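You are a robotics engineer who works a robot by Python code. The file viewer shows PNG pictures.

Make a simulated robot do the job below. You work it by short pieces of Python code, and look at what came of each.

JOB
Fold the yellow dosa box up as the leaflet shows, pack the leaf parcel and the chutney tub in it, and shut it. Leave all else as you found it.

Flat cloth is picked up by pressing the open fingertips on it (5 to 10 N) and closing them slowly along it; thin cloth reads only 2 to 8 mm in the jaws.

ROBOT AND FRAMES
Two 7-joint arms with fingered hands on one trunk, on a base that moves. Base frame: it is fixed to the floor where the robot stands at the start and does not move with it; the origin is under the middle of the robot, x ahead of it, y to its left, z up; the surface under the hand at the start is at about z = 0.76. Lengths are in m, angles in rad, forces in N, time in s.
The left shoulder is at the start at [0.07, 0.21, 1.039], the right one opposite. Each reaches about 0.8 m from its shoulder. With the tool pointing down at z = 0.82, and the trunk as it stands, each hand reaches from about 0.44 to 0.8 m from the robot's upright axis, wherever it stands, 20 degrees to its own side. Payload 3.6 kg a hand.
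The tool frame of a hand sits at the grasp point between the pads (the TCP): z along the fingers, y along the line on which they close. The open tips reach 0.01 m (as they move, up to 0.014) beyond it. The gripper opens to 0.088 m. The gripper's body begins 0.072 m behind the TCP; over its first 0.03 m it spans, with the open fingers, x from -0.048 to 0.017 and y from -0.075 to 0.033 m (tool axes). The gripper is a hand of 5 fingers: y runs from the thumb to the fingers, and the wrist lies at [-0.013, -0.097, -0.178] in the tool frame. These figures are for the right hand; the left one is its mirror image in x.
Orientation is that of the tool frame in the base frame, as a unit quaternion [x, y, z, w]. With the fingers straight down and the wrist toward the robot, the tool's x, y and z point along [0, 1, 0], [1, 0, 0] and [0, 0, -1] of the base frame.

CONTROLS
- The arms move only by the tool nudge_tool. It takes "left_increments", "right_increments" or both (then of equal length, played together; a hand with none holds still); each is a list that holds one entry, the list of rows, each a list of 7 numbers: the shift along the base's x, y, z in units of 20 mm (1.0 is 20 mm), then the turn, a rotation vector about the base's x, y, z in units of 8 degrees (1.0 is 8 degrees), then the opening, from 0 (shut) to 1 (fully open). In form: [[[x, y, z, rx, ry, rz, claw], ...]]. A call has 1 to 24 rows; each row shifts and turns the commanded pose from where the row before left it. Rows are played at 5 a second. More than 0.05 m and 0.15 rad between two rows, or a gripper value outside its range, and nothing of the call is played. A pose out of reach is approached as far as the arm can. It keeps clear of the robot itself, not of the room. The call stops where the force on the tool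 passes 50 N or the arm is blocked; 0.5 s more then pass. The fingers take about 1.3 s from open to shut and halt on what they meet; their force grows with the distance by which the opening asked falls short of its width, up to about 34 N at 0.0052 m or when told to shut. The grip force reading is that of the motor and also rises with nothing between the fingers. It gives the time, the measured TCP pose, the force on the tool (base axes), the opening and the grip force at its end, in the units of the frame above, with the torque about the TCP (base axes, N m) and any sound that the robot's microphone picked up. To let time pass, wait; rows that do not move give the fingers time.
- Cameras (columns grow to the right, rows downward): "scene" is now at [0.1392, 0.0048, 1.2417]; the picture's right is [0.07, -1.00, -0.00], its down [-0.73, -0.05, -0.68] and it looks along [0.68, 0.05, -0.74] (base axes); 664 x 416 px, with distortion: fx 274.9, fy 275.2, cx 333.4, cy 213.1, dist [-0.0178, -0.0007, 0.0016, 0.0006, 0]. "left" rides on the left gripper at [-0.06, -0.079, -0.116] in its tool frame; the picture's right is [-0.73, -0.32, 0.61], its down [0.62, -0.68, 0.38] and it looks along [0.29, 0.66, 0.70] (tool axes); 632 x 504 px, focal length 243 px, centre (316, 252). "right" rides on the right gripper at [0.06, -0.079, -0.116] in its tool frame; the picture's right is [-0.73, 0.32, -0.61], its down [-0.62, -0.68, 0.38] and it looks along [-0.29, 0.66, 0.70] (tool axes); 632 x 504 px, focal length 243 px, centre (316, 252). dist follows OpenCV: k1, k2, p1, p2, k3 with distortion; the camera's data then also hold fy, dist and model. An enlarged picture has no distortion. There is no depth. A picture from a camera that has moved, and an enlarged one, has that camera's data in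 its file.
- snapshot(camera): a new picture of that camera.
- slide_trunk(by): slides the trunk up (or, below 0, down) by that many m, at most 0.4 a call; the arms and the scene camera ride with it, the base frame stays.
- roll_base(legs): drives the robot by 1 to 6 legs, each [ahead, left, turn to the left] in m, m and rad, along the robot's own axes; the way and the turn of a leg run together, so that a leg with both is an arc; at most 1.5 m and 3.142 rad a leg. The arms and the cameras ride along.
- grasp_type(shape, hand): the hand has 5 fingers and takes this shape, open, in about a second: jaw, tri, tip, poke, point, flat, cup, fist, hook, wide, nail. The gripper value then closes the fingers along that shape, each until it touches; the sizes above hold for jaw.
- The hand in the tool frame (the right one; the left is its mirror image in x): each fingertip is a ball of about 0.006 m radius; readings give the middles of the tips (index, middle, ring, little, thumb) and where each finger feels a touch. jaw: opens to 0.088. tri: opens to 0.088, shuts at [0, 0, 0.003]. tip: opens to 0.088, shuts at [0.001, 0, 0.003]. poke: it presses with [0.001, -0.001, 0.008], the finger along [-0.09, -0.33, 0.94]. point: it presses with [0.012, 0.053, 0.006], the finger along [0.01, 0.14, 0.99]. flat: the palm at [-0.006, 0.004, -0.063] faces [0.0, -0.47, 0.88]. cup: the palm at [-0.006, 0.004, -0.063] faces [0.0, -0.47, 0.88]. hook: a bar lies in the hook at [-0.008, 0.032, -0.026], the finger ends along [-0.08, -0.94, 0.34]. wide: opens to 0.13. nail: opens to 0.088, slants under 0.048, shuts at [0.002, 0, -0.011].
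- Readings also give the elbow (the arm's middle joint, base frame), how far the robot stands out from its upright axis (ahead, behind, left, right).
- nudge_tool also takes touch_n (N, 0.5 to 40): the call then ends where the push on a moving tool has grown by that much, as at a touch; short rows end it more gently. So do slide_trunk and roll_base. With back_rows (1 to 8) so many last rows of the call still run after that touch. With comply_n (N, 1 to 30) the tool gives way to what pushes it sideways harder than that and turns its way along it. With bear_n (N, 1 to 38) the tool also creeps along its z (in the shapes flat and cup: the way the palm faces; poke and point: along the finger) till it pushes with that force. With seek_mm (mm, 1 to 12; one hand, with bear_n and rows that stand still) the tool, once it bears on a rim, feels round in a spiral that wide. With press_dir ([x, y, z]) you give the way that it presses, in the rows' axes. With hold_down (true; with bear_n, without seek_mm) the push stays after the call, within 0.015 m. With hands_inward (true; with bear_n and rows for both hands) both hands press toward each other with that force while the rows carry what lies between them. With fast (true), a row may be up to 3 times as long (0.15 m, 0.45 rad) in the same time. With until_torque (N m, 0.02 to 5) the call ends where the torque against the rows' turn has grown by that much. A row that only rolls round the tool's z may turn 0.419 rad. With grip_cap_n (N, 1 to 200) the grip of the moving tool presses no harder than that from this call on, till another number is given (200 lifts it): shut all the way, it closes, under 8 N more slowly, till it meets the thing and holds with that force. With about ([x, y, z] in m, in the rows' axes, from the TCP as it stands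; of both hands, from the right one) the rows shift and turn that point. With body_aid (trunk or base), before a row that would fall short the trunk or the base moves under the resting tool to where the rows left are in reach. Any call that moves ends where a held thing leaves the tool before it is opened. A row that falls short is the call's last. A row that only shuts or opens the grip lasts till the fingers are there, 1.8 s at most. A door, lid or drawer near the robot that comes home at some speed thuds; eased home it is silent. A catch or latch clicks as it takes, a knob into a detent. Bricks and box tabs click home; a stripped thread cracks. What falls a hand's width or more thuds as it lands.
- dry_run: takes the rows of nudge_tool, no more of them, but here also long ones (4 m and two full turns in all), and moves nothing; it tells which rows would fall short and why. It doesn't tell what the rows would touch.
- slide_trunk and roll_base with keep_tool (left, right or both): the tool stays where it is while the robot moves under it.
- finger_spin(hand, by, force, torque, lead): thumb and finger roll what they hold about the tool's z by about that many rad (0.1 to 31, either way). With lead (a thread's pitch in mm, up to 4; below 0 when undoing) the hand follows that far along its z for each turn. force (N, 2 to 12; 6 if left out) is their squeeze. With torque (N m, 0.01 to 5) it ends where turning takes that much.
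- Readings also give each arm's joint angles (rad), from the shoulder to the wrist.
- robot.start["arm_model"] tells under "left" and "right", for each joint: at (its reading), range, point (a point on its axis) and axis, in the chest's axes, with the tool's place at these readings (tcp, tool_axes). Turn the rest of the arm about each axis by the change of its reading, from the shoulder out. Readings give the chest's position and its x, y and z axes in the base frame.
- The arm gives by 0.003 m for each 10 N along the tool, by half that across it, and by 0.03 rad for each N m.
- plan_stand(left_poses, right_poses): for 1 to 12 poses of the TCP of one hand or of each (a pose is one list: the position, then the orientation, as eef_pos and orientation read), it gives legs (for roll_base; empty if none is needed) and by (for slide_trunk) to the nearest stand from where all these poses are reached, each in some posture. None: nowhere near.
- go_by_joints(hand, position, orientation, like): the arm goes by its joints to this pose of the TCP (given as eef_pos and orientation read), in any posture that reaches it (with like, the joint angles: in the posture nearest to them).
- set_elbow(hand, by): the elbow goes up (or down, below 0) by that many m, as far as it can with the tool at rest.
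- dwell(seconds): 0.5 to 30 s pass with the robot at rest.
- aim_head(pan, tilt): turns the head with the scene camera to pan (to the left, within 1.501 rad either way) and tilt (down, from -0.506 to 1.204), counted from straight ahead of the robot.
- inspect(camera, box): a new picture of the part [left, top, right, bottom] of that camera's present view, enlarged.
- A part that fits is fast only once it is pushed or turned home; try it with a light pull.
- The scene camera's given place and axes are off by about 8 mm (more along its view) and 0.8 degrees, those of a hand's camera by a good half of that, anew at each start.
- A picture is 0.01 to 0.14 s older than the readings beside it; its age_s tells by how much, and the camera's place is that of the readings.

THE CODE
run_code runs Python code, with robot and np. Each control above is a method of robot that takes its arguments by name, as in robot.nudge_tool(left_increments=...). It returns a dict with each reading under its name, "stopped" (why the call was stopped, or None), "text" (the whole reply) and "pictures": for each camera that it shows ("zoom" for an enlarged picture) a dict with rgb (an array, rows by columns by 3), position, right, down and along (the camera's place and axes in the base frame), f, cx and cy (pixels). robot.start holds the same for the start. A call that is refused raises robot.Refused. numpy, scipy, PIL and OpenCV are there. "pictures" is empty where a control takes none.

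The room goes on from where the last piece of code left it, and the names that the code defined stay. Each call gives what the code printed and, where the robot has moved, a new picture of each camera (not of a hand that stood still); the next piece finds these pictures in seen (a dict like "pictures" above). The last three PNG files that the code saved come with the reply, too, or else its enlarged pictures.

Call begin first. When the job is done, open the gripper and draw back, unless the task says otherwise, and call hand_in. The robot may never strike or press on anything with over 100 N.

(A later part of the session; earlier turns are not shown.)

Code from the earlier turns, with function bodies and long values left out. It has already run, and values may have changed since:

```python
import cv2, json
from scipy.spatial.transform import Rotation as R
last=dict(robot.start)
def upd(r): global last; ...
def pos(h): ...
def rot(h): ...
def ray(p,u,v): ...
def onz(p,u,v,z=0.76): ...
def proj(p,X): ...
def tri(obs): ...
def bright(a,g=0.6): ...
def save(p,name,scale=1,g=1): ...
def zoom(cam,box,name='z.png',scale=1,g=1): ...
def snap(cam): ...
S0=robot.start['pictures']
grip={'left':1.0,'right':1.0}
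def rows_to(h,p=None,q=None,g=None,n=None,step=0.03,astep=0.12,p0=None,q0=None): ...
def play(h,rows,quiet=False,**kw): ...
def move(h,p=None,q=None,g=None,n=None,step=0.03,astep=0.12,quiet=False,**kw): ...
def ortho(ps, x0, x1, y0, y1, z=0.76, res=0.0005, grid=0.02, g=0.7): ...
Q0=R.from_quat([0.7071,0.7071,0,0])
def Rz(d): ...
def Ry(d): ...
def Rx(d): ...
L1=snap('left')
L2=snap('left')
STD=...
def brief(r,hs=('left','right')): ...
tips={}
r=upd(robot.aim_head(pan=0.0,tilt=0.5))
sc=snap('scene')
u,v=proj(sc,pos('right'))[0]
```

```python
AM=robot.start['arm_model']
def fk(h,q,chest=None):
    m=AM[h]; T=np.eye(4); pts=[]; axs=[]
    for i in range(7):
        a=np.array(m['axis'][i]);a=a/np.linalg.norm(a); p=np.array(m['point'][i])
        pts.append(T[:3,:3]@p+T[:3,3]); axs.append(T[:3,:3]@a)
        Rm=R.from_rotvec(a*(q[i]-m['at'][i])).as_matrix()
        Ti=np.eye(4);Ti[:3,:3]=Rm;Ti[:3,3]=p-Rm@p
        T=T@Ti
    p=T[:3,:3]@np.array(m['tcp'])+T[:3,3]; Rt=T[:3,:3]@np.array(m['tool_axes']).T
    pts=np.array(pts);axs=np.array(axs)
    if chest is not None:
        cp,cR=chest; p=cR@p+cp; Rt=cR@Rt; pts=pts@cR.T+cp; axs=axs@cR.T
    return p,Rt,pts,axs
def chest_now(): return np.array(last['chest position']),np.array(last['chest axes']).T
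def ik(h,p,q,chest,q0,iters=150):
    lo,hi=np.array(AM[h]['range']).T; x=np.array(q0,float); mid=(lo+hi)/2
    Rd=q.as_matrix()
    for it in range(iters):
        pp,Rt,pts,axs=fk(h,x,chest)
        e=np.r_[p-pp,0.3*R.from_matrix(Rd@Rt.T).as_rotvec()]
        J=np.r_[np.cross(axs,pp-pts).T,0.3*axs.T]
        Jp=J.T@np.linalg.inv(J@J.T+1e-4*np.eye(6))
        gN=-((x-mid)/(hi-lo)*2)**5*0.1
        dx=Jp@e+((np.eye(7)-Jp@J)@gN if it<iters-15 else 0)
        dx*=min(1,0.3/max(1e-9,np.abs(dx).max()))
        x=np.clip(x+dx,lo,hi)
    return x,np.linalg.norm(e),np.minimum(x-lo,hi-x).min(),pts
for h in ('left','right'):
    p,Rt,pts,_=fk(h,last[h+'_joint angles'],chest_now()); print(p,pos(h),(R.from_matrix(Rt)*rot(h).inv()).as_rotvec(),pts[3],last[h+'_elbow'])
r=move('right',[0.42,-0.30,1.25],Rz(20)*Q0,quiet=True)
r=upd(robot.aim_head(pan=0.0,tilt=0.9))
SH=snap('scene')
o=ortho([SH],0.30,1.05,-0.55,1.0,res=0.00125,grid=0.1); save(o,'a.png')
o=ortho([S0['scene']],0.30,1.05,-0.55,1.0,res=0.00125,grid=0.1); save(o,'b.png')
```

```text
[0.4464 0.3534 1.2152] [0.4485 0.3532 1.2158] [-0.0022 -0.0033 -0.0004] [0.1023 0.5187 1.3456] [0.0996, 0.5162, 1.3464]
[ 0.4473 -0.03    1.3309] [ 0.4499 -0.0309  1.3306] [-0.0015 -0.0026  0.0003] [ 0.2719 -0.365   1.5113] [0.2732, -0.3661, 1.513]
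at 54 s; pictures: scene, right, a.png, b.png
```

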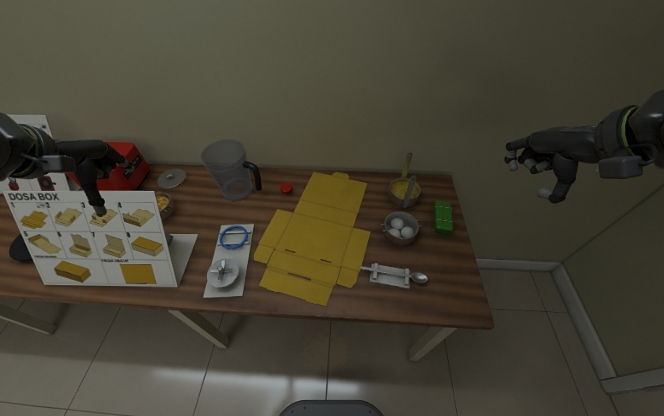

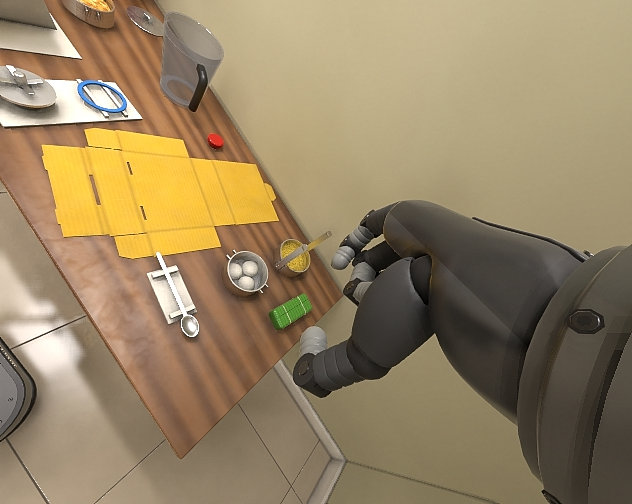

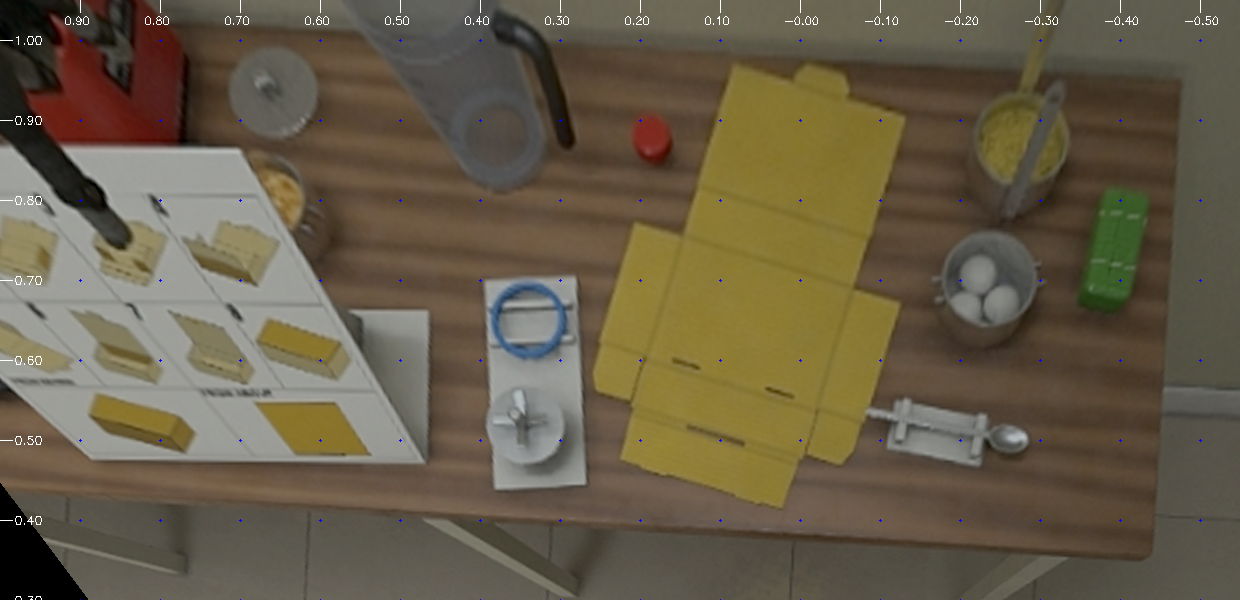

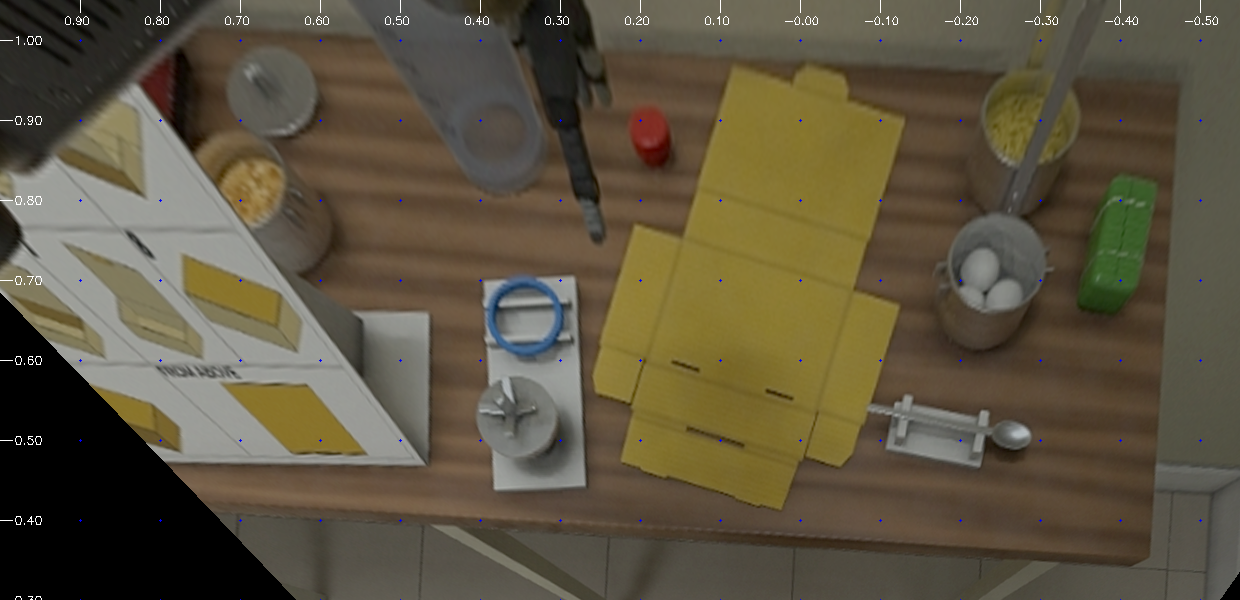

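```python
BC=np.array([0.642,0.062,0.76]); BA=-16.8
def B(a,l,z=0.0):
    return BC+Rz(BA).apply([a,l,z])
def toB(p): return Rz(-BA).apply(np.array(p)-BC)
def BQ(yaw=0,pitch=0,roll=0):
    # yaw about z (rel. box); pitch>0 raises the fingers' side (index) ; roll about the tool's y
    return Rz(BA+yaw)*Ry(-pitch)*Rx(roll)*Q0
keys={'left':[(B(0,0.155,0.005),BQ(-90,8)),(B(0,0.05,0.05),BQ(-90,8)),(B(0,0,0.01),BQ(-30)),(B(-0.19,0.03,0.005),BQ(0,8)),(B(-0.06,0.03,0.1),BQ(0)),(B(0.13,0.09,0.005),BQ(-90,8)),(B(-0.12,0.09,0.03),BQ(-70))],
'right':[(B(0,-0.155,0.005),BQ(90,8)),(B(0,-0.05,0.05),BQ(90,8)),(B(0,0,0.01),BQ(30)),(B(-0.19,-0.03,0.005),BQ(0,8)),(B(-0.06,-0.03,0.1),BQ(0)),(B(0.13,-0.09,0.005),BQ(90,8)),(B(-0.12,-0.09,0.03),BQ(70))]}
seeds={'left':[[1.0,1.2,-1.0,1.6,0,0,0],[1.85,0.757,-1.57,1.87,1.24,-1.0,1.1],[0.5,1.0,-0.7,1.5,1.0,-0.5,0.5]],'right':[[1.0,1.2,-1.0,1.6,0,0,0],[0.28,1.9,-0.15,2.18,1.5,-0.96,0.66],[0.5,1.0,-0.7,1.5,1.0,-0.5,0.5]]}
def bestik(h,p,q,ch):
    res=[ik(h,p,q,ch,s,60) for s in seeds[h]]
    return min(res,key=lambda t:t[1]*100-t[2])
for st in [(0.0,0.0,0,1.04),(0.10,0.08,-10,1.10),(0.10,0.08,-10,1.18),(0.10,0.14,-15,1.15),(0.13,0.10,-10,1.20),(0.06,0.14,-15,1.12)]:
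    ch=(np.array([st[0],st[1],st[3]]),Rz(st[2]).as_matrix()); print(st)
    for h in keys:
        print('  ',h,[ '%.3f/%.2f'%bestik(h,p,q,ch)[1:3] for p,q in keys[h]])
    print('   elbows',[bestik('left',p,q,ch)[3][3].round(2) for p,q in keys['left'][:2]+keys['left'][5:6]])
```

```text
(0.0, 0.0, 0, 1.04)
   left ['0.091/0.00', '0.067/0.00', '0.000/0.59', '0.000/0.26', '0.000/0.38', '0.152/0.08', '0.000/0.46']
   right ['0.000/0.39', '0.000/0.52', '0.000/0.28', '0.077/0.00', '0.000/0.13', '0.058/0.00', '0.000/0.49']
   elbows [array([0.37, 0.28, 1.01]), array([0.37, 0.23, 1.02]), array([0.37, 0.21, 0.99])]
(0.1, 0.08, -10, 1.1)
   left ['0.000/0.23', '0.000/0.47', '0.000/0.62', '0.001/0.00', '0.000/0.21', '0.052/0.07', '0.000/0.55']
   right ['0.000/0.44', '0.000/0.66', '0.000/0.24', '0.000/0.03', '0.000/0.13', '0.014/0.00', '0.000/0.44']
   elbows [array([0.48, 0.4 , 1.05]), array([0.49, 0.39, 1.09]), array([0.5 , 0.23, 1.02])]
(0.1, 0.08, -10, 1.18)
   left ['0.000/0.18', '0.000/0.49', '0.000/0.75', '0.000/0.25', '0.000/0.24', '0.082/0.00', '0.000/0.70']
   right ['0.000/0.48', '0.000/0.69', '0.000/0.35', '0.000/0.18', '0.040/0.00', '0.040/0.21', '0.000/0.59']
   elbows [array([0.48, 0.35, 1.07]), array([0.49, 0.36, 1.12]), array([0.49, 0.26, 1.08])]
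(0.1, 0.14, -15, 1.15)
   left ['0.000/0.37', '0.000/0.49', '0.000/0.65', '0.000/0.13', '0.000/0.17', '0.064/0.06', '0.000/0.58']
   right ['0.000/0.43', '0.000/0.42', '0.000/0.37', '0.000/0.16', '0.000/0.08', '0.052/0.16', '0.000/0.58']
   elbows [array([0.5 , 0.43, 1.07]), array([0.52, 0.4 , 1.12]), array([0.52, 0.3 , 1.07])]
(0.13, 0.1, -10, 1.2)
   left ['0.000/0.35', '0.000/0.49', '0.000/0.72', '0.000/0.29', '0.000/0.17', '0.066/0.05', '0.000/0.64']
   right ['0.000/0.51', '0.000/0.75', '0.000/0.34', '0.000/0.23', '0.018/0.00', '0.024/0.30', '0.000/0.53']
   elbows [array([0.5 , 0.4 , 1.09]), array([0.52, 0.38, 1.14]), array([0.52, 0.28, 1.09])]
(0.06, 0.14, -15, 1.12)
   left ['0.000/0.18', '0.000/0.43', '0.000/0.66', '0.000/0.01', '0.000/0.23', '0.090/0.00', '0.000/0.69']
   right ['0.000/0.51', '0.000/0.44', '0.000/0.40', '0.000/0.09', '0.000/0.13', '0.078/0.08', '0.000/0.64']
   elbows [array([0.47, 0.39, 1.04]), array([0.48, 0.38, 1.09]), array([0.48, 0.29, 1.05])]
at 54 s; pictures: none, as the robot has not moved
```

```python
r=move('left',[0.40,0.20,1.25],Q0,quiet=True)
r=move('right',[0.40,-0.22,1.25],Q0,quiet=True)
r=upd(robot.roll_base(legs=[[0.13,0.10,0.0],[0,0,-0.1745]])); brief(r); print(r['robot x, y, heading'])
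r=upd(robot.slide_trunk(by=-0.14)); brief(r)
r=upd(robot.aim_head(pan=0.0,tilt=1.0)); print(r['chest position'],r['chest axes'])
```

```text
t=60.0 stop=None
 left p=[0.561  0.2297 1.2502] q=[ 0.762  0.647 -0.003 -0.003] F=[0.1, 0.4, -0.3] w=0.0857 gf=0.0
 right p=[ 0.4885 -0.1836  1.2497] q=[ 0.763  0.646 -0.002  0.   ] F=[0.1, -0.3, 0.3] w=0.0443 gf=0.0
[0.1294, 0.1003, -0.167]
t=62.2 stop=None
 left p=[0.5612 0.2298 1.1105] q=[ 0.763  0.647 -0.002 -0.001] F=[0.1, -0.3, -0.1] w=0.0857 gf=0.0
 right p=[ 0.4883 -0.1835  1.1115] q=[ 0.763  0.646 -0.002  0.001] F=[0.8, 0.2, -0.2] w=0.0443 gf=0.0
[0.134, 0.0979, 1.2004] [[0.9859, -0.1674, -0.0018], [0.1674, 0.9859, 0.0], [0.0017, -0.0003, 1.0]]
at 63 s; pictures: scene, right, left
```

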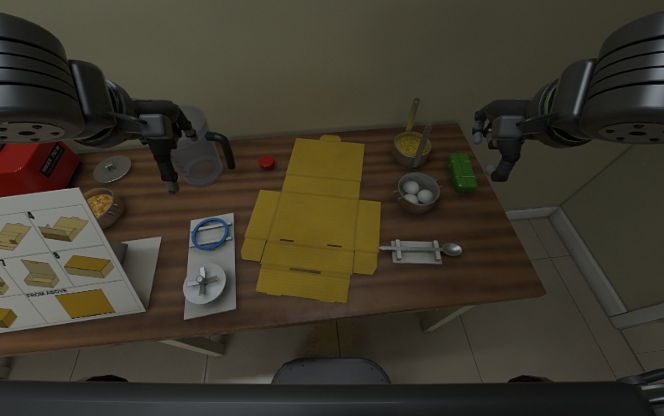

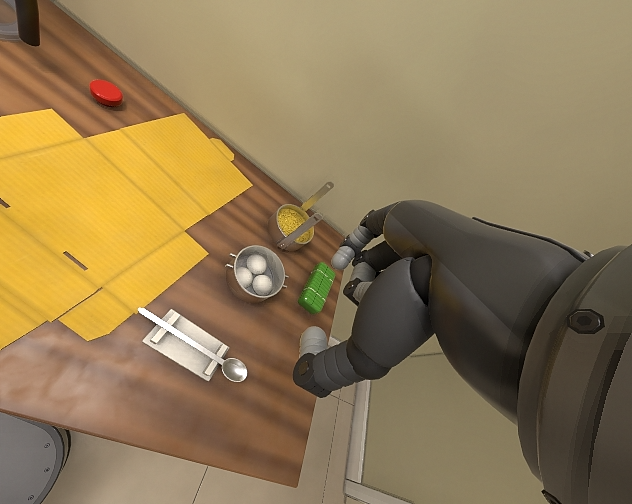

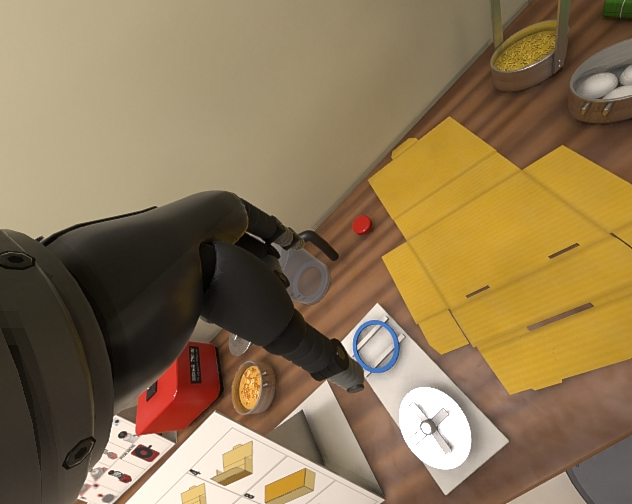

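```python
def orthoB(ps,a0,a1,l0,l1,z=0.0,res=0.0004,grid=0.02,g=0.7):
    H=int((a1-a0)/res);W=int((l1-l0)/res)
    xs=a1-(np.arange(H)+.5)*res; ys=l1-(np.arange(W)+.5)*res
    X=np.stack(np.meshgrid(xs,ys,indexing='ij'),-1).reshape(-1,2); X=np.c_[X,np.full(len(X),z)]
    X=BC+Rz(BA).apply(X)
    out=np.zeros((H,W,3),np.uint8)
    for p in ps:
        uv=proj(p,X).reshape(H,W,2).astype(np.float32)
        w=cv2.remap(p['rgb'],uv[...,0],uv[...,1],cv2.INTER_CUBIC)
        h_,w_=p['rgb'].shape[:2]
        m=(uv[...,0]>2)&(uv[...,0]<w_-3)&(uv[...,1]>2)&(uv[...,1]<h_-3)
        out[m]=w[m]
    out=bright(out,g).copy()
    if grid:
        for x in np.arange(np.ceil(a0/grid)*grid,a1,grid):
            v=int((a1-x)/res); cv2.putText(out,'%.0f'%(x*1000),(2,v+4),0,0.4,(255,255,255),1)
            for y in np.arange(np.ceil(l0/grid)*grid,l1,grid):
                cv2.circle(out,(int((l1-y)/res),v),1,(0,0,255),-1)
        for y in np.arange(np.ceil(l0/grid)*grid,l1,grid):
            u=int((l1-y)/res); cv2.putText(out,'%.0f'%(y*1000),(u-12,12),0,0.36,(255,255,255),1)
    return out
sc=snap('scene')
ZS=[zoom('scene',b) for b in ([230,125,400,310],[270,128,390,200],[232,180,332,250],[295,185,395,255],[232,240,332,305],[290,240,395,310])]
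save(orthoB([sc]+ZS,-0.23,0.34,-0.2,0.2,z=0.002),'a.png')
```

```text
at 63 s; pictures: z.png, a.png
```

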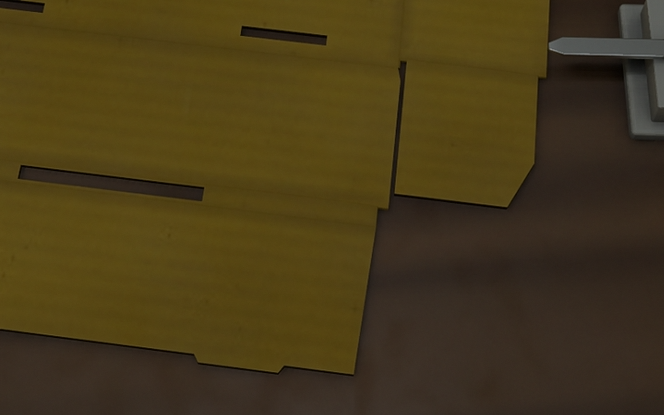

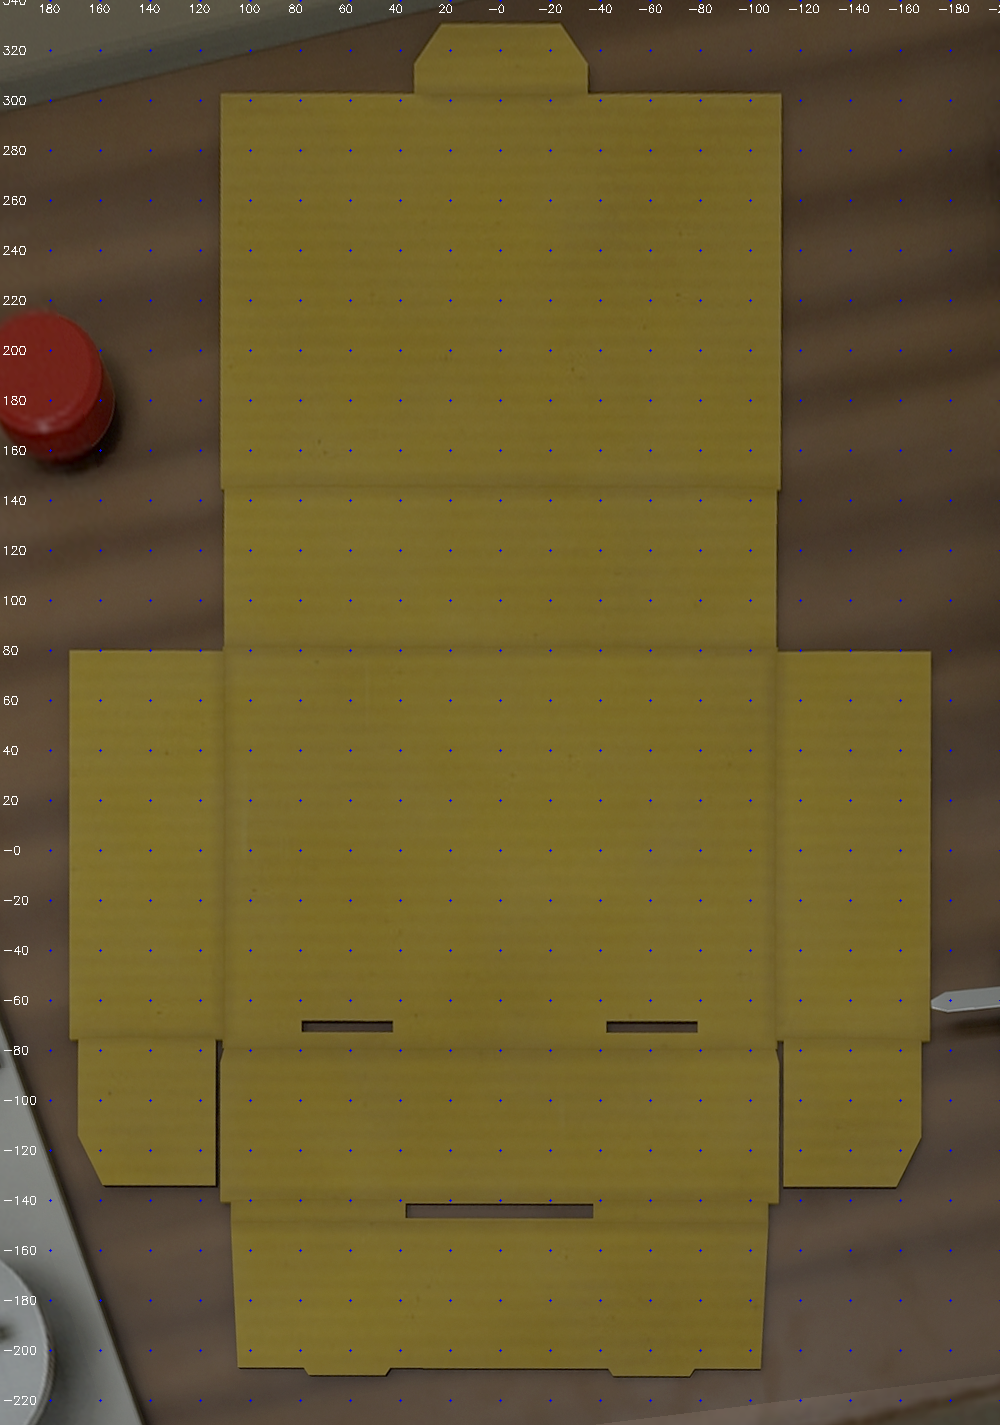

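```python
half=[(330.5,24),(314,34.7),(302.7,34.7),(302.7,112),(144.5,112),(144.5,110.5),(80,110.5),(80,172.2),(-76,172.2),(-76,168.8),(-114,168.8),(-134.3,158.7),(-134.3,113.6),(-76,113.6),(-76,110.5),(-85,111.6),(-141,111.6),(-141,107.4),(-207.2,104.6),(-207.2,78),(-210.2,76),(-210.2,45.5),(-207.2,43.5)]
POLY=np.array(half+[(a,-l) for a,l in half[::-1]])/1000
views=[('scene',z) for z in ZS[:1]]
def grab(cam):
    p=snap(cam); H,W=p['rgb'].shape[:2]
    pts=np.array([B(a,l,0.002) for a,l in POLY]); uv=proj(p,pts)
    ok=(uv[:,0]>0)&(uv[:,0]<W)&(uv[:,1]>0)&(uv[:,1]<H)
    lo=np.maximum(uv[ok].min(0)-10,0); hi=np.minimum(uv[ok].max(0)+10,[W,H])
    z=zoom(cam,[lo[0],lo[1],hi[0],hi[1]]); views.append((cam,z)); return z
grab('left');grab('right')
for p,q in [(B(-0.15,0.15,0.22),BQ(0)),(B(-0.08,0.22,0.25),BQ(-45)),(B(-0.05,0.10,0.15),BQ(-10,-15)),(B(-0.02,0.2,0.18),BQ(-80))]:
    r=move('left',p,q); grab('left')
r=move('left',B(-0.12,0.22,0.33),BQ(0))
for p,q in [(B(-0.15,-0.15,0.22),BQ(0)),(B(-0.08,-0.22,0.25),BQ(45)),(B(-0.05,-0.10,0.15),BQ(10,-15)),(B(-0.02,-0.2,0.18),BQ(80))]:
    r=move('right',p,q); grab('right')
def ymask(a):
    hsv=cv2.cvtColor(a,cv2.COLOR_RGB2HSV)
    return ((hsv[...,0]>=18)&(hsv[...,0]<=32)&(hsv[...,1]>150)&(hsv[...,2]>45)).astype(np.uint8)
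tiles=[]
for c,z in views:
    a=z['rgb'].copy(); m=ymask(a); cs,_=cv2.findContours(m,cv2.RETR_EXTERNAL,cv2.CHAIN_APPROX_NONE)
    cv2.drawContours(a,[max(cs,key=cv2.contourArea)],-1,(255,0,0),1)
    cv2.polylines(a,[np.int32(proj(z,np.array([B(x,l,0.002) for x,l in POLY])))],True,(0,0,255),1)
    tiles.append(cv2.resize(a,(474,378)))
tiles.append(np.zeros_like(tiles[0]))
save(np.vstack([np.hstack(tiles[i:i+4]) for i in (0,4,8)]),'a.png')
```

```text
t=64.2 stop=None
 left p=[0.558  0.2321 1.0902] q=[ 0.769  0.64  -0.003 -0.002] F=[-0.2, -0.3, 0.7] w=0.0857 gf=0.0
  | left hand out of reach, approached as far as the arm can: row 1 (row 1: joint 4 at its end (1 is at the shoulder); short by 0.005 m and 0.0 rad)
t=66.5 stop=None
 left p=[0.6299 0.2964 1.0085] q=[0.97  0.243 0.001 0.002] F=[-0.2, 0.5, 0.1] w=0.0857 gf=0.1
t=68.4 stop=None
 left p=[0.6207 0.1707 0.9128] q=[ 0.845  0.517 -0.069 -0.114] F=[-1.1, -0.1, 0.0] w=0.0857 gf=0.1
t=71.2 stop=None
 left p=[0.6824 0.2587 0.9395] q=[ 0.998 -0.06  -0.001  0.002] F=[0.0, -0.4, 0.7] w=0.0857 gf=0.0
t=74.8 stop=None
 left p=[0.5924 0.3082 1.0888] q=[0.803 0.596 0.    0.001] F=[0.0, 0.7, 0.0] w=0.0857 gf=0.1
t=75.5 stop=None
 right p=[ 0.4871 -0.1694  1.0982] q=[ 0.766  0.643 -0.004  0.   ] F=[-0.3, -0.2, -0.5] w=0.0443 gf=0.1
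  | right hand out of reach, approached as far as the arm can: row 1 (row 1: joint 4 at its end (1 is at the shoulder); short by 0.011 m and 0.0 rad)
t=77.3 stop=None
 right p=[ 0.5026 -0.1265  1.0104] q=[0.514 0.858 0.002 0.   ] F=[0.6, 0.4, -0.2] w=0.0443 gf=0.0
t=79.6 stop=None
 right p=[ 0.5445 -0.0542  0.947 ] q=[ 0.675  0.732 -0.058 -0.07 ] F=[0.4, -0.4, 0.0] w=0.0443 gf=0.1
  | right hand out of reach, approached as far as the arm can: row 5 (row 5: joint 1, 2 at its end (1 is at the shoulder); short by 0.026 m and 0.105 rad)
t=81.9 stop=None
 right p=[ 0.5631 -0.1253  0.9372] q=[0.233 0.972 0.    0.   ] F=[0.4, -1.4, 0.2] w=0.0443 gf=0.0
at 82 s; pictures: scene, right, left, z.png, a.png
```

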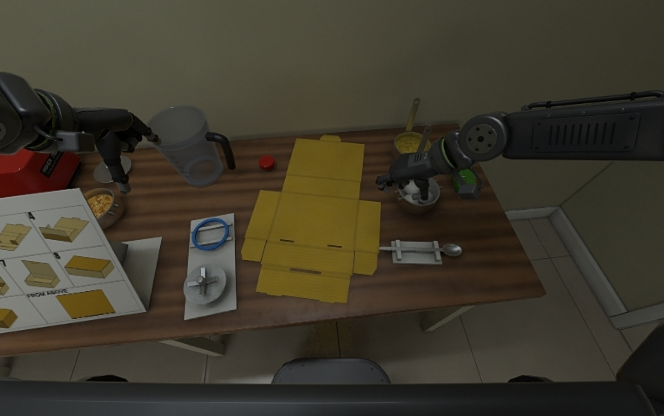

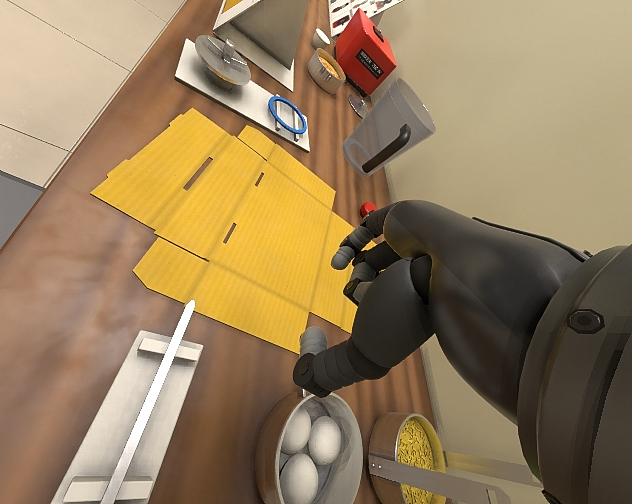

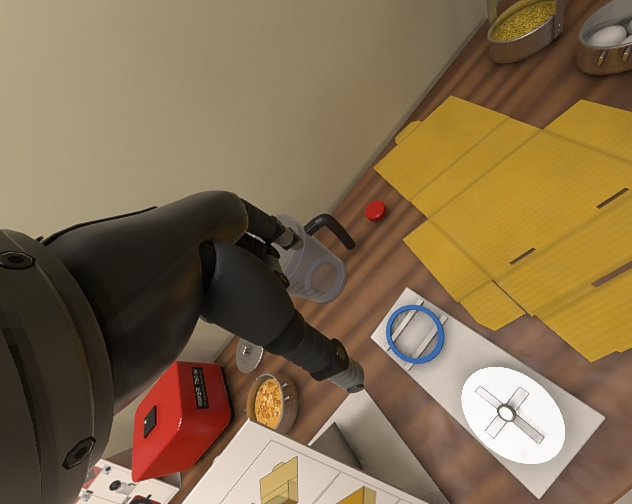

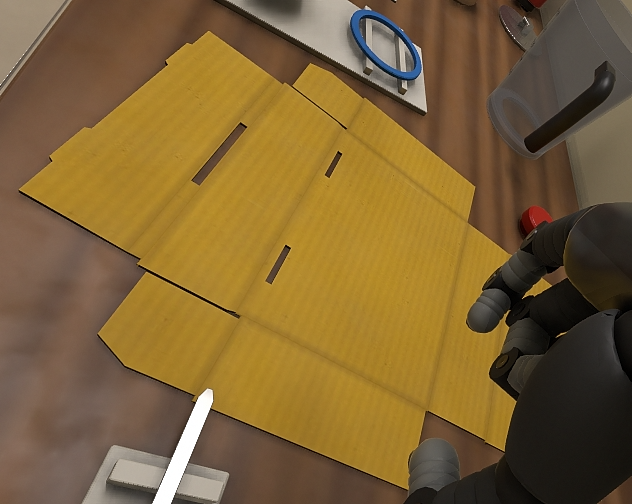

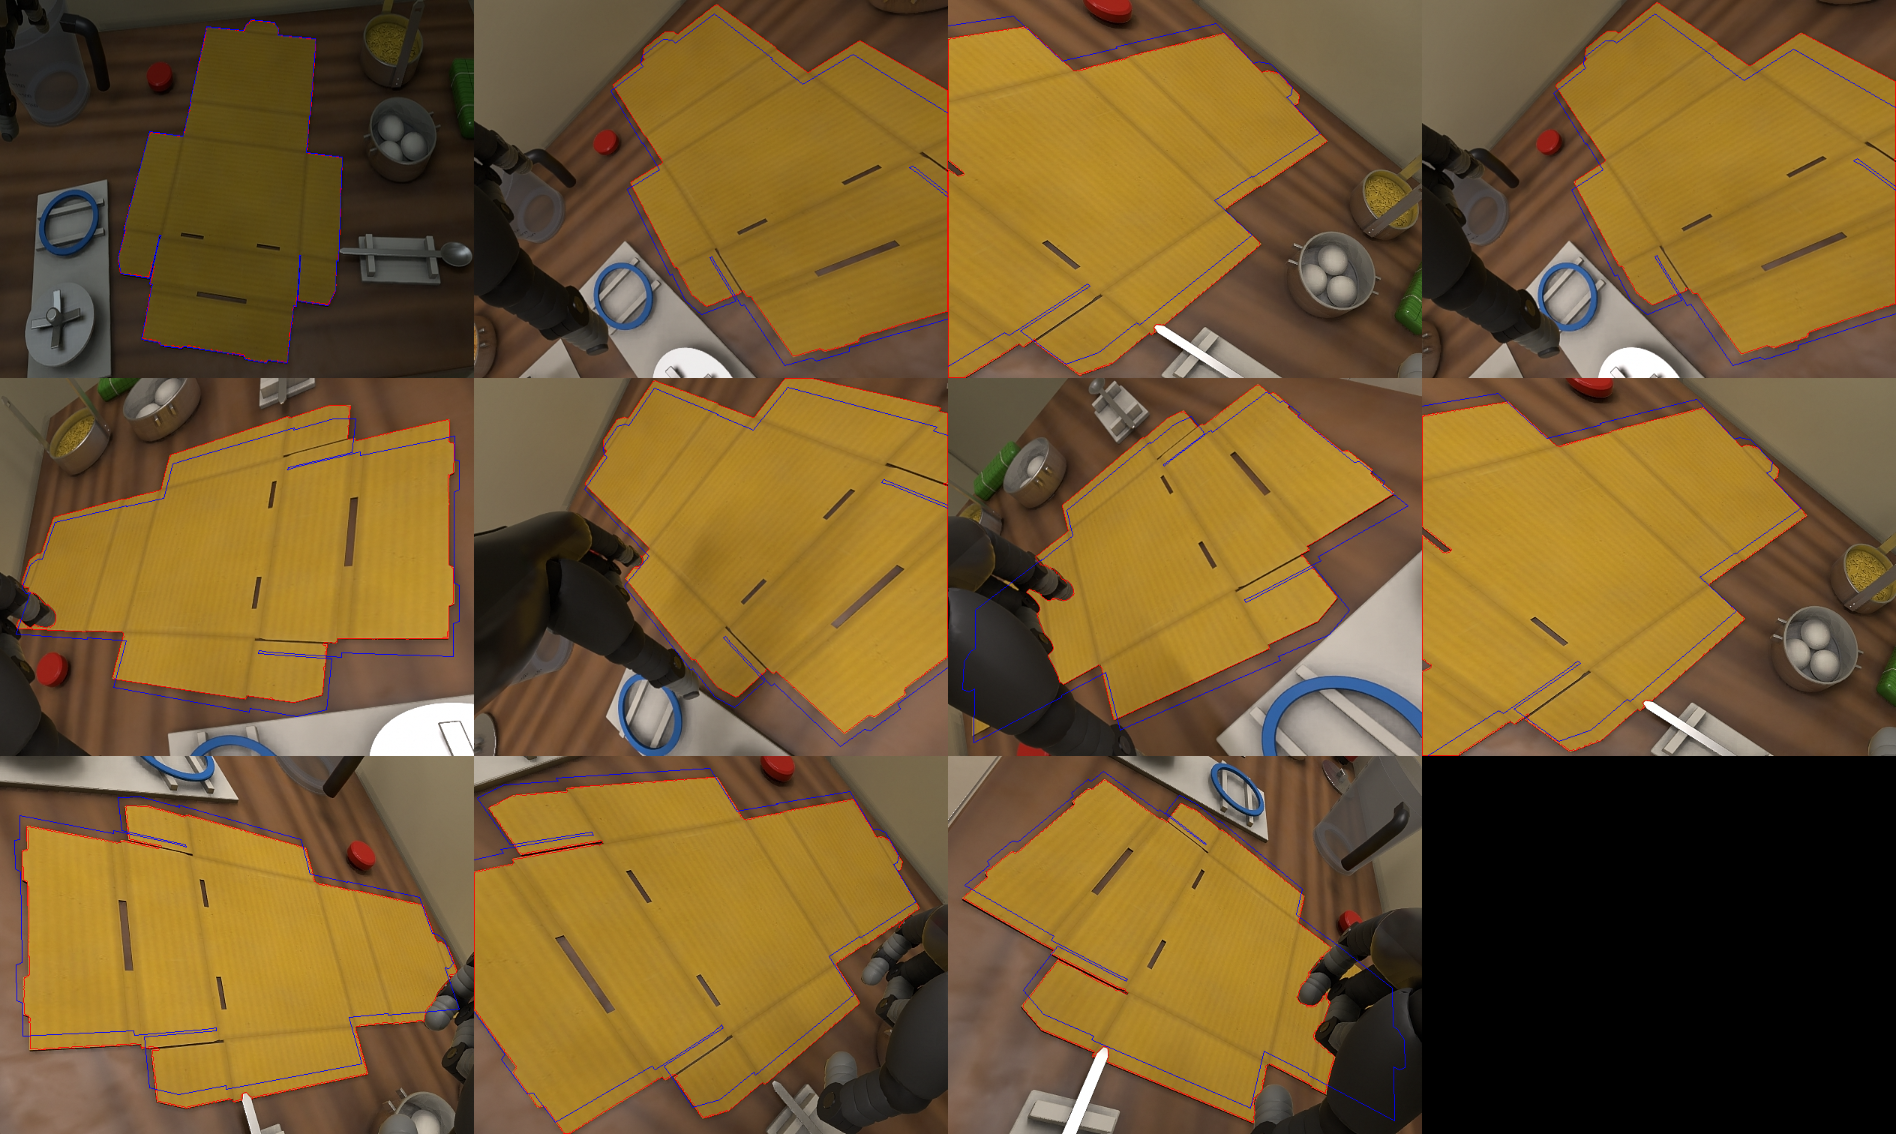

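```python
from scipy.optimize import least_squares
def corr(p,c):
    M=np.array([p['right'],p['down'],p['along']]).T
    q=dict(p); q['position']=np.array(p['position'])+M@c[3:]
    M2=M@R.from_rotvec(c[:3]).as_matrix(); q['right'],q['down'],q['along']=M2.T
    return q
def rays(p,uv):
    if p.get('dist') is not None:
        K=np.array([[p['f'],0,p['cx']],[0,p.get('fy',p['f']),p['cy']],[0,0,1.]])
        xy=cv2.undistortPoints(uv.reshape(-1,1,2).astype(float),K,np.array(p['dist'],float)).reshape(-1,2)
    else: xy=(uv-[p['cx'],p['cy']])/p['f']
    return np.c_[xy,np.ones(len(xy))]@np.array([p['right'],p['down'],p['along']])
def sd(P,poly):
    A=poly;Bb=np.roll(poly,-1,0);D=Bb-A
    t=np.clip(((P[:,None]-A)*D).sum(-1)/(D*D).sum(-1),0,1)
    V=P[:,None]-(A+t[...,None]*D); d=np.linalg.norm(V,axis=-1); i=d.argmin(1); k=np.arange(len(P))
    s=np.sign(D[i,0]*V[k,i,1]-D[i,1]*V[k,i,0]); return d[k,i]*s
data=[]
for c,z in views+[('scene',S0['scene']),('scene',SH)]:
    m=ymask(z['rgb']); cs,_=cv2.findContours(m,cv2.RETR_EXTERNAL,cv2.CHAIN_APPROX_NONE)
    cc=max(cs,key=cv2.contourArea)[:,0].astype(float); H,W=m.shape
    cc=cc[(cc[:,0]>2)&(cc[:,0]<W-3)&(cc[:,1]>2)&(cc[:,1]<H-3)]
    cc=cc[np.linspace(0,len(cc)-1,200).astype(int)]; data.append((c,z,cc))
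ci={'scene':0,'left':1,'right':2}
def resid(x,sep=False):
    out=[]
    for k,(c,z,cc) in enumerate(data):
        q=corr(z,x[6*ci[c]:6*ci[c]+6]); d=rays(q,cc+x[23]); o=q['position']
        X=o+d*((x[22]-o[2])/d[:,2])[:,None]
        P=Rz(-x[20]).apply(X-[x[18],x[19],0])[:,:2]
        out.append(sd(P,POLY*x[21])*1000*(0.4 if k>=len(views) else 1))
    if sep: return out
    pr=np.r_[x[0:3]/0.008,x[3:6]/0.005,x[6:9]/0.005,x[9:12]/0.003,x[12:15]/0.005,x[15:18]/0.003]
    return np.concatenate(out+[pr*1.5])
x0=np.r_[np.zeros(18),0.642,0.052,-16.8,1,0.762,0]
for fs in (5,1,0.5):
    s=least_squares(resid,x0,loss='cauchy',f_scale=fs,x_scale=np.r_[np.full(18,.003),.003,.003,.3,.01,.003,1]); x0=s.x
print(x0[:18].reshape(3,6),x0[18:]); print([round(float(np.median(np.abs(o))),2) for o in resid(x0,True)])
CAL={c:x0[6*i:6*i+6].copy() for c,i in ci.items()}
```

```text
[[-0.0013  0.0026  0.006   0.007  -0.0046 -0.0043]
 [ 0.006  -0.0059  0.0162  0.002   0.0044 -0.0004]
 [ 0.0051  0.0062  0.0083 -0.0035 -0.0015 -0.002 ]] [  0.6432   0.0527 -17.3503   1.0065   0.7643   0.7297]
[0.51, 1.07, 0.97, 0.84, 0.63, 0.36, 0.49, 0.7, 0.95, 0.54, 0.54, 0.67, 0.74]
at 82 s; pictures: none, as the robot has not moved
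```

```python
BC=np.array([0.6432,0.0527,0.76]); BA=-17.35
def snap(cam): return corr(robot.snapshot(camera=cam)['pictures'][cam],CAL[cam])
def zoom(cam,box,name=None,scale=1,g=1):
    p=corr(robot.inspect(camera=cam,box=[int(b) for b in box])['pictures']['zoom'],CAL[cam])
    if name: save(p,name,scale,g)
    return p
def look(cam,X,w=60,name=None,scale=1,g=1):
    p=snap(cam); u,v=proj(p,X)[0]; H,W=p['rgb'].shape[:2]; hh=w*H/W
    u=np.clip(u,w,W-w); v=np.clip(v,hh,H-hh)
    return zoom(cam,[u-w,v-hh,u+w,v+hh],name,scale,g)
def tipsB(h): return np.array([toB(pos(h)+rot(h).apply(t)) for t in last[h+'_fingertips']])*1000
r=upd(robot.grasp_type(shape='poke',hand='right')); grip['right']=1.0; print(r['right_fingertips'],r['right_grip_width'])
r=move('right',B(0.0,-0.045,0.06),BQ(55))
r=move('right',B(0.0,-0.045,0.022),BQ(55))
r=move('right',B(0.0,-0.045,0.0),n=11,touch_n=2.5); print(tipsB('right'))
r=upd(robot.dwell(seconds=1)); brief(r); print(tipsB('right'))
```

```text
[[0.002, 0.0028, 0.0042], [-0.0084, -0.0031, -0.0379], [-0.021, -0.0061, -0.0424], [-0.0327, -0.0083, -0.0459], [0.0082, 0.0011, -0.0322]] 0.0001
t=84.6 stop=None
 right p=[ 0.583  -0.08    0.8993] q=[ 0.304  0.953 -0.001  0.001] F=[0.0, 0.0, -0.9] w=0.0001 gf=0.0
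  | right hand out of reach, approached as far as the arm can: row 3 (row 3: joint 1, 2 at its end (1 is at the shoulder); short by 0.02 m and 0.035 rad)
t=85.1 stop=None
 right p=[ 0.5833 -0.0801  0.8992] q=[ 0.304  0.953 -0.001  0.002] F=[0.6, -0.4, -0.1] w=0.0001 gf=0.1
  | right hand out of reach, approached as far as the arm can: row 1 (row 1: joint 1, 2 at its end (1 is at the shoulder); short by 0.027 m and 0.052 rad)
t=85.5 stop=None
 right p=[ 0.5833 -0.0799  0.8992] q=[ 0.304  0.953 -0.001  0.002] F=[0.1, -0.4, 0.0] w=0.0001 gf=0.0
  | right hand out of reach, approached as far as the arm can: row 1 (row 1: joint 1, 2 at its end (1 is at the shoulder); short by 0.015 m and 0.0 rad)
[[ -19.9874 -144.9271  135.8916]
 [ -11.2083 -149.6471  179.1366]
 [   0.1001 -156.1636  185.8949]
 [  11.1496 -160.9143  191.0486]
 [ -23.2062 -145.2183  174.4797]]
t=86.5 stop=None
 left p=[0.5927 0.3081 1.0887] q=[0.803 0.596 0.    0.001] F=[-0.1, 0.6, 0.6] w=0.0857 gf=0.0
 right p=[ 0.5833 -0.08    0.8992] q=[ 0.304  0.953 -0.001  0.002] F=[0.0, 0.3, 0.3] w=0.0001 gf=0.1
  | left_mean force: [0.03, 0.07, -0.18]
  | right_mean force: [0.11, 0.08, 0.17]
[[ -19.9576 -145.0225  135.8916]
 [ -11.1785 -149.7425  179.1366]
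 [   0.13   -156.259   185.8949]
 [  11.1794 -161.0097  191.0486]
 [ -23.1763 -145.3137  174.4797]]
at 87 s; pictures: scene, right
```

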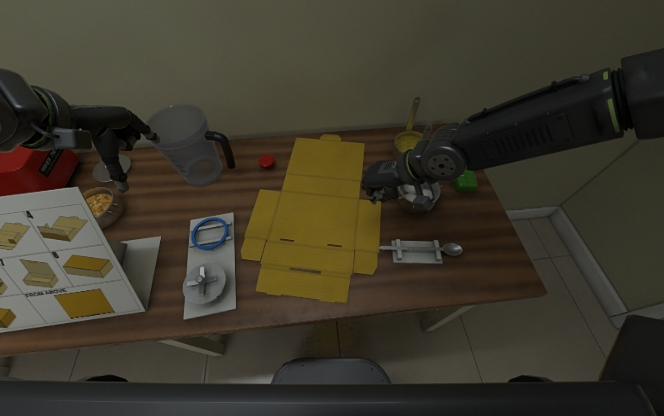

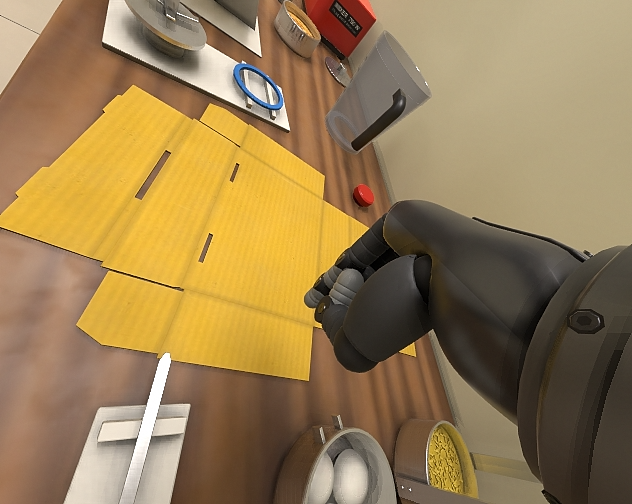

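```python
print(last['right_joint angles'],last['right_elbow'],last['left_joint angles'],last['left_elbow'])
ch=chest_now()
for h,p,q in [('right',B(0,-0.12,0.18),BQ(55)),('right',B(0,-0.045,0.01),BQ(55)),('right',B(0,-0.155,0.005),BQ(90,8)),('left',B(0,0.155,0.005),BQ(-90,8))]:
    for s_ in seeds[h]:
        x,e,m,pts=ik(h,p,q,ch,s_); print(h,x.round(2),round(e,4),round(m,2),pts[3].round(2))
```

```text
[-1.148, 2.564, 0.585, 1.922, 1.792, -0.126, -0.091] [0.3907, -0.3124, 1.286] [2.04, 1.492, -1.778, 2.372, 1.326, -1.257, 0.806] [0.3359, 0.5847, 1.2131]
right [ 1.29  0.81 -1.48  1.96  1.11 -0.92  0.4 ] 0.0 0.49 [ 0.35 -0.36  1.14]
right [-1.12  2.56  0.72  1.96  1.12 -0.35  0.87] 0.0 0.0 [ 0.39 -0.31  1.29]
right [ 1.25  0.81 -1.44  1.96  1.1  -0.95  0.39] 0.0 0.47 [ 0.35 -0.36  1.13]
right [ 0.82  0.46 -1.33  1.54  0.73 -0.8   0.3 ] 0.0 0.61 [ 0.36 -0.26  1.01]
right [-1.15  2.57  0.64  1.79  0.09 -0.42  1.91] 0.283 0.0 [ 0.39 -0.31  1.29]
right [ 0.76  0.44 -1.25  1.54  0.71 -0.84  0.24] 0.0 0.58 [ 0.35 -0.26  1.  ]
right [ 1.13  0.71 -1.79  1.38 -0.9   0.56  1.78] 0.0 0.78 [ 0.36 -0.33  1.09]
right [ 0.67  0.65 -1.03  1.38  1.64 -0.91 -1.15] 0.0 0.5 [ 0.31 -0.31  1.  ]
right [ 0.68  0.66 -1.06  1.38  1.66 -0.9  -1.16] 0.0 0.52 [ 0.31 -0.31  1.01]
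left [ 1.09  0.59 -1.62  0.85 -0.78  1.11  1.3 ] 0.0 0.3 [0.5  0.4  1.07]
left [ 0.92  0.57 -1.2   0.85  2.   -1.24 -1.75] 0.0 0.18 [0.48 0.4  1.04]
left [ 0.92  0.57 -1.2   0.85  1.99 -1.24 -1.75] 0.0 0.18 [0.48 0.4  1.04]
at 87 s; pictures: none, as the robot has not moved
```

```python
class Short(Exception): pass
def play(h,rows,quiet=False,**kw):
    r=None
    for i in range(0,len(rows),24):
        r=upd(robot.nudge_tool(**{h+'_increments':[rows[i:i+24]]},**kw))
        grip[h]=rows[i:i+24][-1][6]
        if 'out of reach' in r['text']:
            brief(r,(h,)); raise Short()
        if r['stopped']: break
    if not quiet: brief(r,(h,))
    return r
def jpath(h,x):
    a=np.array(last[h+'_joint angles'])
    for t in np.linspace(0,1,7):
        p,Rt,pts,_=fk(h,a+(x-a)*t,chest_now()); print('  tcp',p.round(2),'elbow',pts[3].round(2),'wrist',pts[5].round(2))
r=move('right',B(0,-0.2,0.27),BQ(60))
x,e,m,pts=ik('right',B(0,-0.15,0.25),BQ(55),chest_now(),[1.29,0.81,-1.48,1.96,1.11,-0.92,0.4]); print(x,e,m); jpath('right',x)
```

```text
t=88.1 stop=None
 right p=[ 0.5803 -0.1378  1.0302] q=[0.403 0.915 0.004 0.   ] F=[0.5, 0.0, 0.6] w=0.0001 gf=0.0
[ 1.491   0.9219 -1.5087  2.0281  1.3254 -0.9724  0.3398] 3.318016952372802e-16 0.44133809099277366
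  tcp [ 0.58 -0.14  1.03] elbow [ 0.3  -0.36  1.33] wrist [ 0.51 -0.21  1.21]
  tcp [ 0.56 -0.26  1.06] elbow [ 0.21 -0.4   1.33] wrist [ 0.47 -0.31  1.23]
  tcp [ 0.53 -0.32  1.05] elbow [ 0.15 -0.42  1.28] wrist [ 0.43 -0.37  1.22]
  tcp [ 0.53 -0.31  1.01] elbow [ 0.14 -0.43  1.21] wrist [ 0.43 -0.37  1.18]
  tcp [ 0.56 -0.24  0.99] elbow [ 0.18 -0.42  1.15] wrist [ 0.46 -0.33  1.15]
  tcp [ 0.58 -0.16  1.  ] elbow [ 0.26 -0.41  1.14] wrist [ 0.5  -0.25  1.16]
  tcp [ 0.6  -0.09  1.01] elbow [ 0.33 -0.38  1.18] wrist [ 0.53 -0.16  1.19]
at 88 s; pictures: scene, right
```

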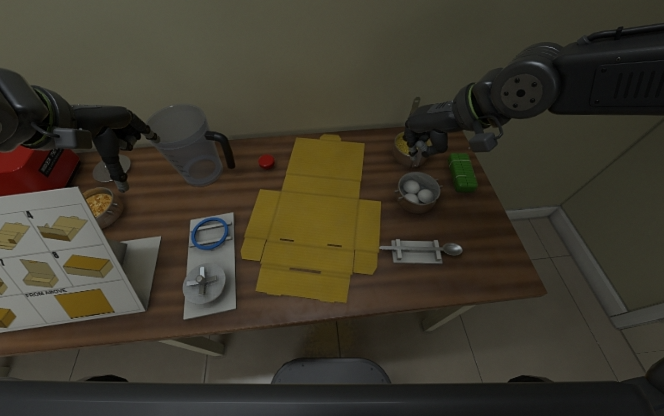

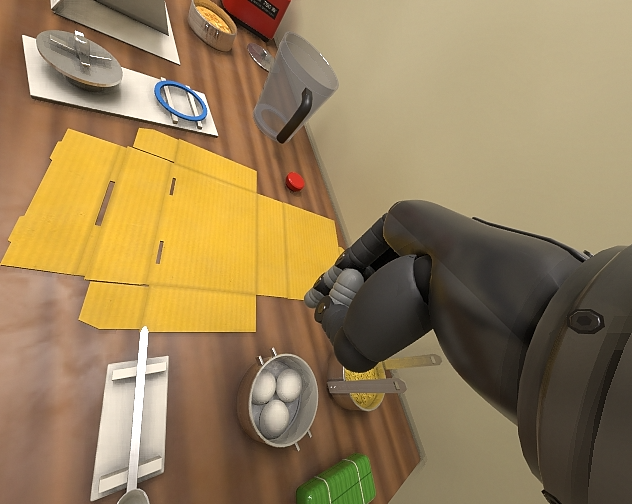

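```python
def gj(h,p,q,like):
    r=upd(robot.go_by_joints(hand=h,position=list(map(float,p)),orientation=list(map(float,q.as_quat())),like=list(map(float,like)))); brief(r,(h,)); print(r[h+'_joint angles']); return r
gj('right',B(0,-0.15,0.25),BQ(55),x)
r=move('right',B(0.0,-0.045,0.06),BQ(55))
r=move('right',B(0.0,-0.045,0.024),BQ(55))
r=move('right',B(0.0,-0.045,0.002),n=11,touch_n=2.5); print(tipsB('right'))
r=upd(robot.dwell(seconds=1)); brief(r,('right',)); print(tipsB('right'),r['right_joint angles'])
```

```text
t=91.6 stop=None
 right p=[ 0.598  -0.0919  1.0093] q=[ 0.443  0.897 -0.003  0.   ] F=[-0.8, 0.2, -0.8] w=0.0001 gf=0.0
[1.421, 0.918, -1.429, 2.039, 1.292, -1.018, 0.344]
t=94.4 stop=None
 right p=[0.6296 0.0123 0.8185] q=[0.438 0.899 0.001 0.001] F=[0.7, -0.4, -0.7] w=0.0001 gf=0.1
t=95.2 stop=None
 right p=[0.6291 0.0092 0.7848] q=[ 0.443  0.896  0.    -0.001] F=[-0.1, 0.2, -0.7] w=0.0001 gf=0.0
t=97.5 stop=stopped in row 9 (right hand): the force on the tool changed by as much as was asked; the commanded pose now lies on the row's line, as far along as the tool got
 right p=[0.6323 0.0086 0.7725] q=[ 0.443  0.896  0.    -0.001] F=[-0.2, 0.0, 0.2] w=0.0001 gf=0.0
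  | right_touch: [[0.0036, 0.0024, 0.0087], -, -, -, -]
  | stopped in row 9 (right hand): the force on the tool changed by as much as was asked; the commanded pose now lies on the row's line, as far along as the tool got
[[  0.5529 -44.2842  10.7047]
 [  7.5437 -52.3672  52.3884]
 [ 16.4487 -61.9644  59.0678]
 [ 25.6212 -69.7928  64.1473]
 [ -2.9765 -45.0564  46.5115]]
t=98.5 stop=None
 right p=[0.6321 0.0085 0.7726] q=[ 0.443  0.896  0.    -0.001] F=[-0.2, 0.2, 0.9] w=0.0001 gf=0.0
  | left_mean force: [-0.08, 0.13, 0.12]
  | right_mean force: [-0.27, 0.09, 0.65]
  | right_touch: [[0.004, 0.0026, 0.0087], -, -, -, -]
[[  1.2162 -44.656    9.803 ]
 [  7.3826 -52.5223  52.4884]
 [ 16.2876 -62.1195  59.1678]
 [ 25.4601 -69.9479  64.2473]
 [ -3.1376 -45.2115  46.6115]] [1.03, 0.476, -1.625, 1.538, 0.766, -0.674, 0.517]
at 99 s; pictures: scene, right
```

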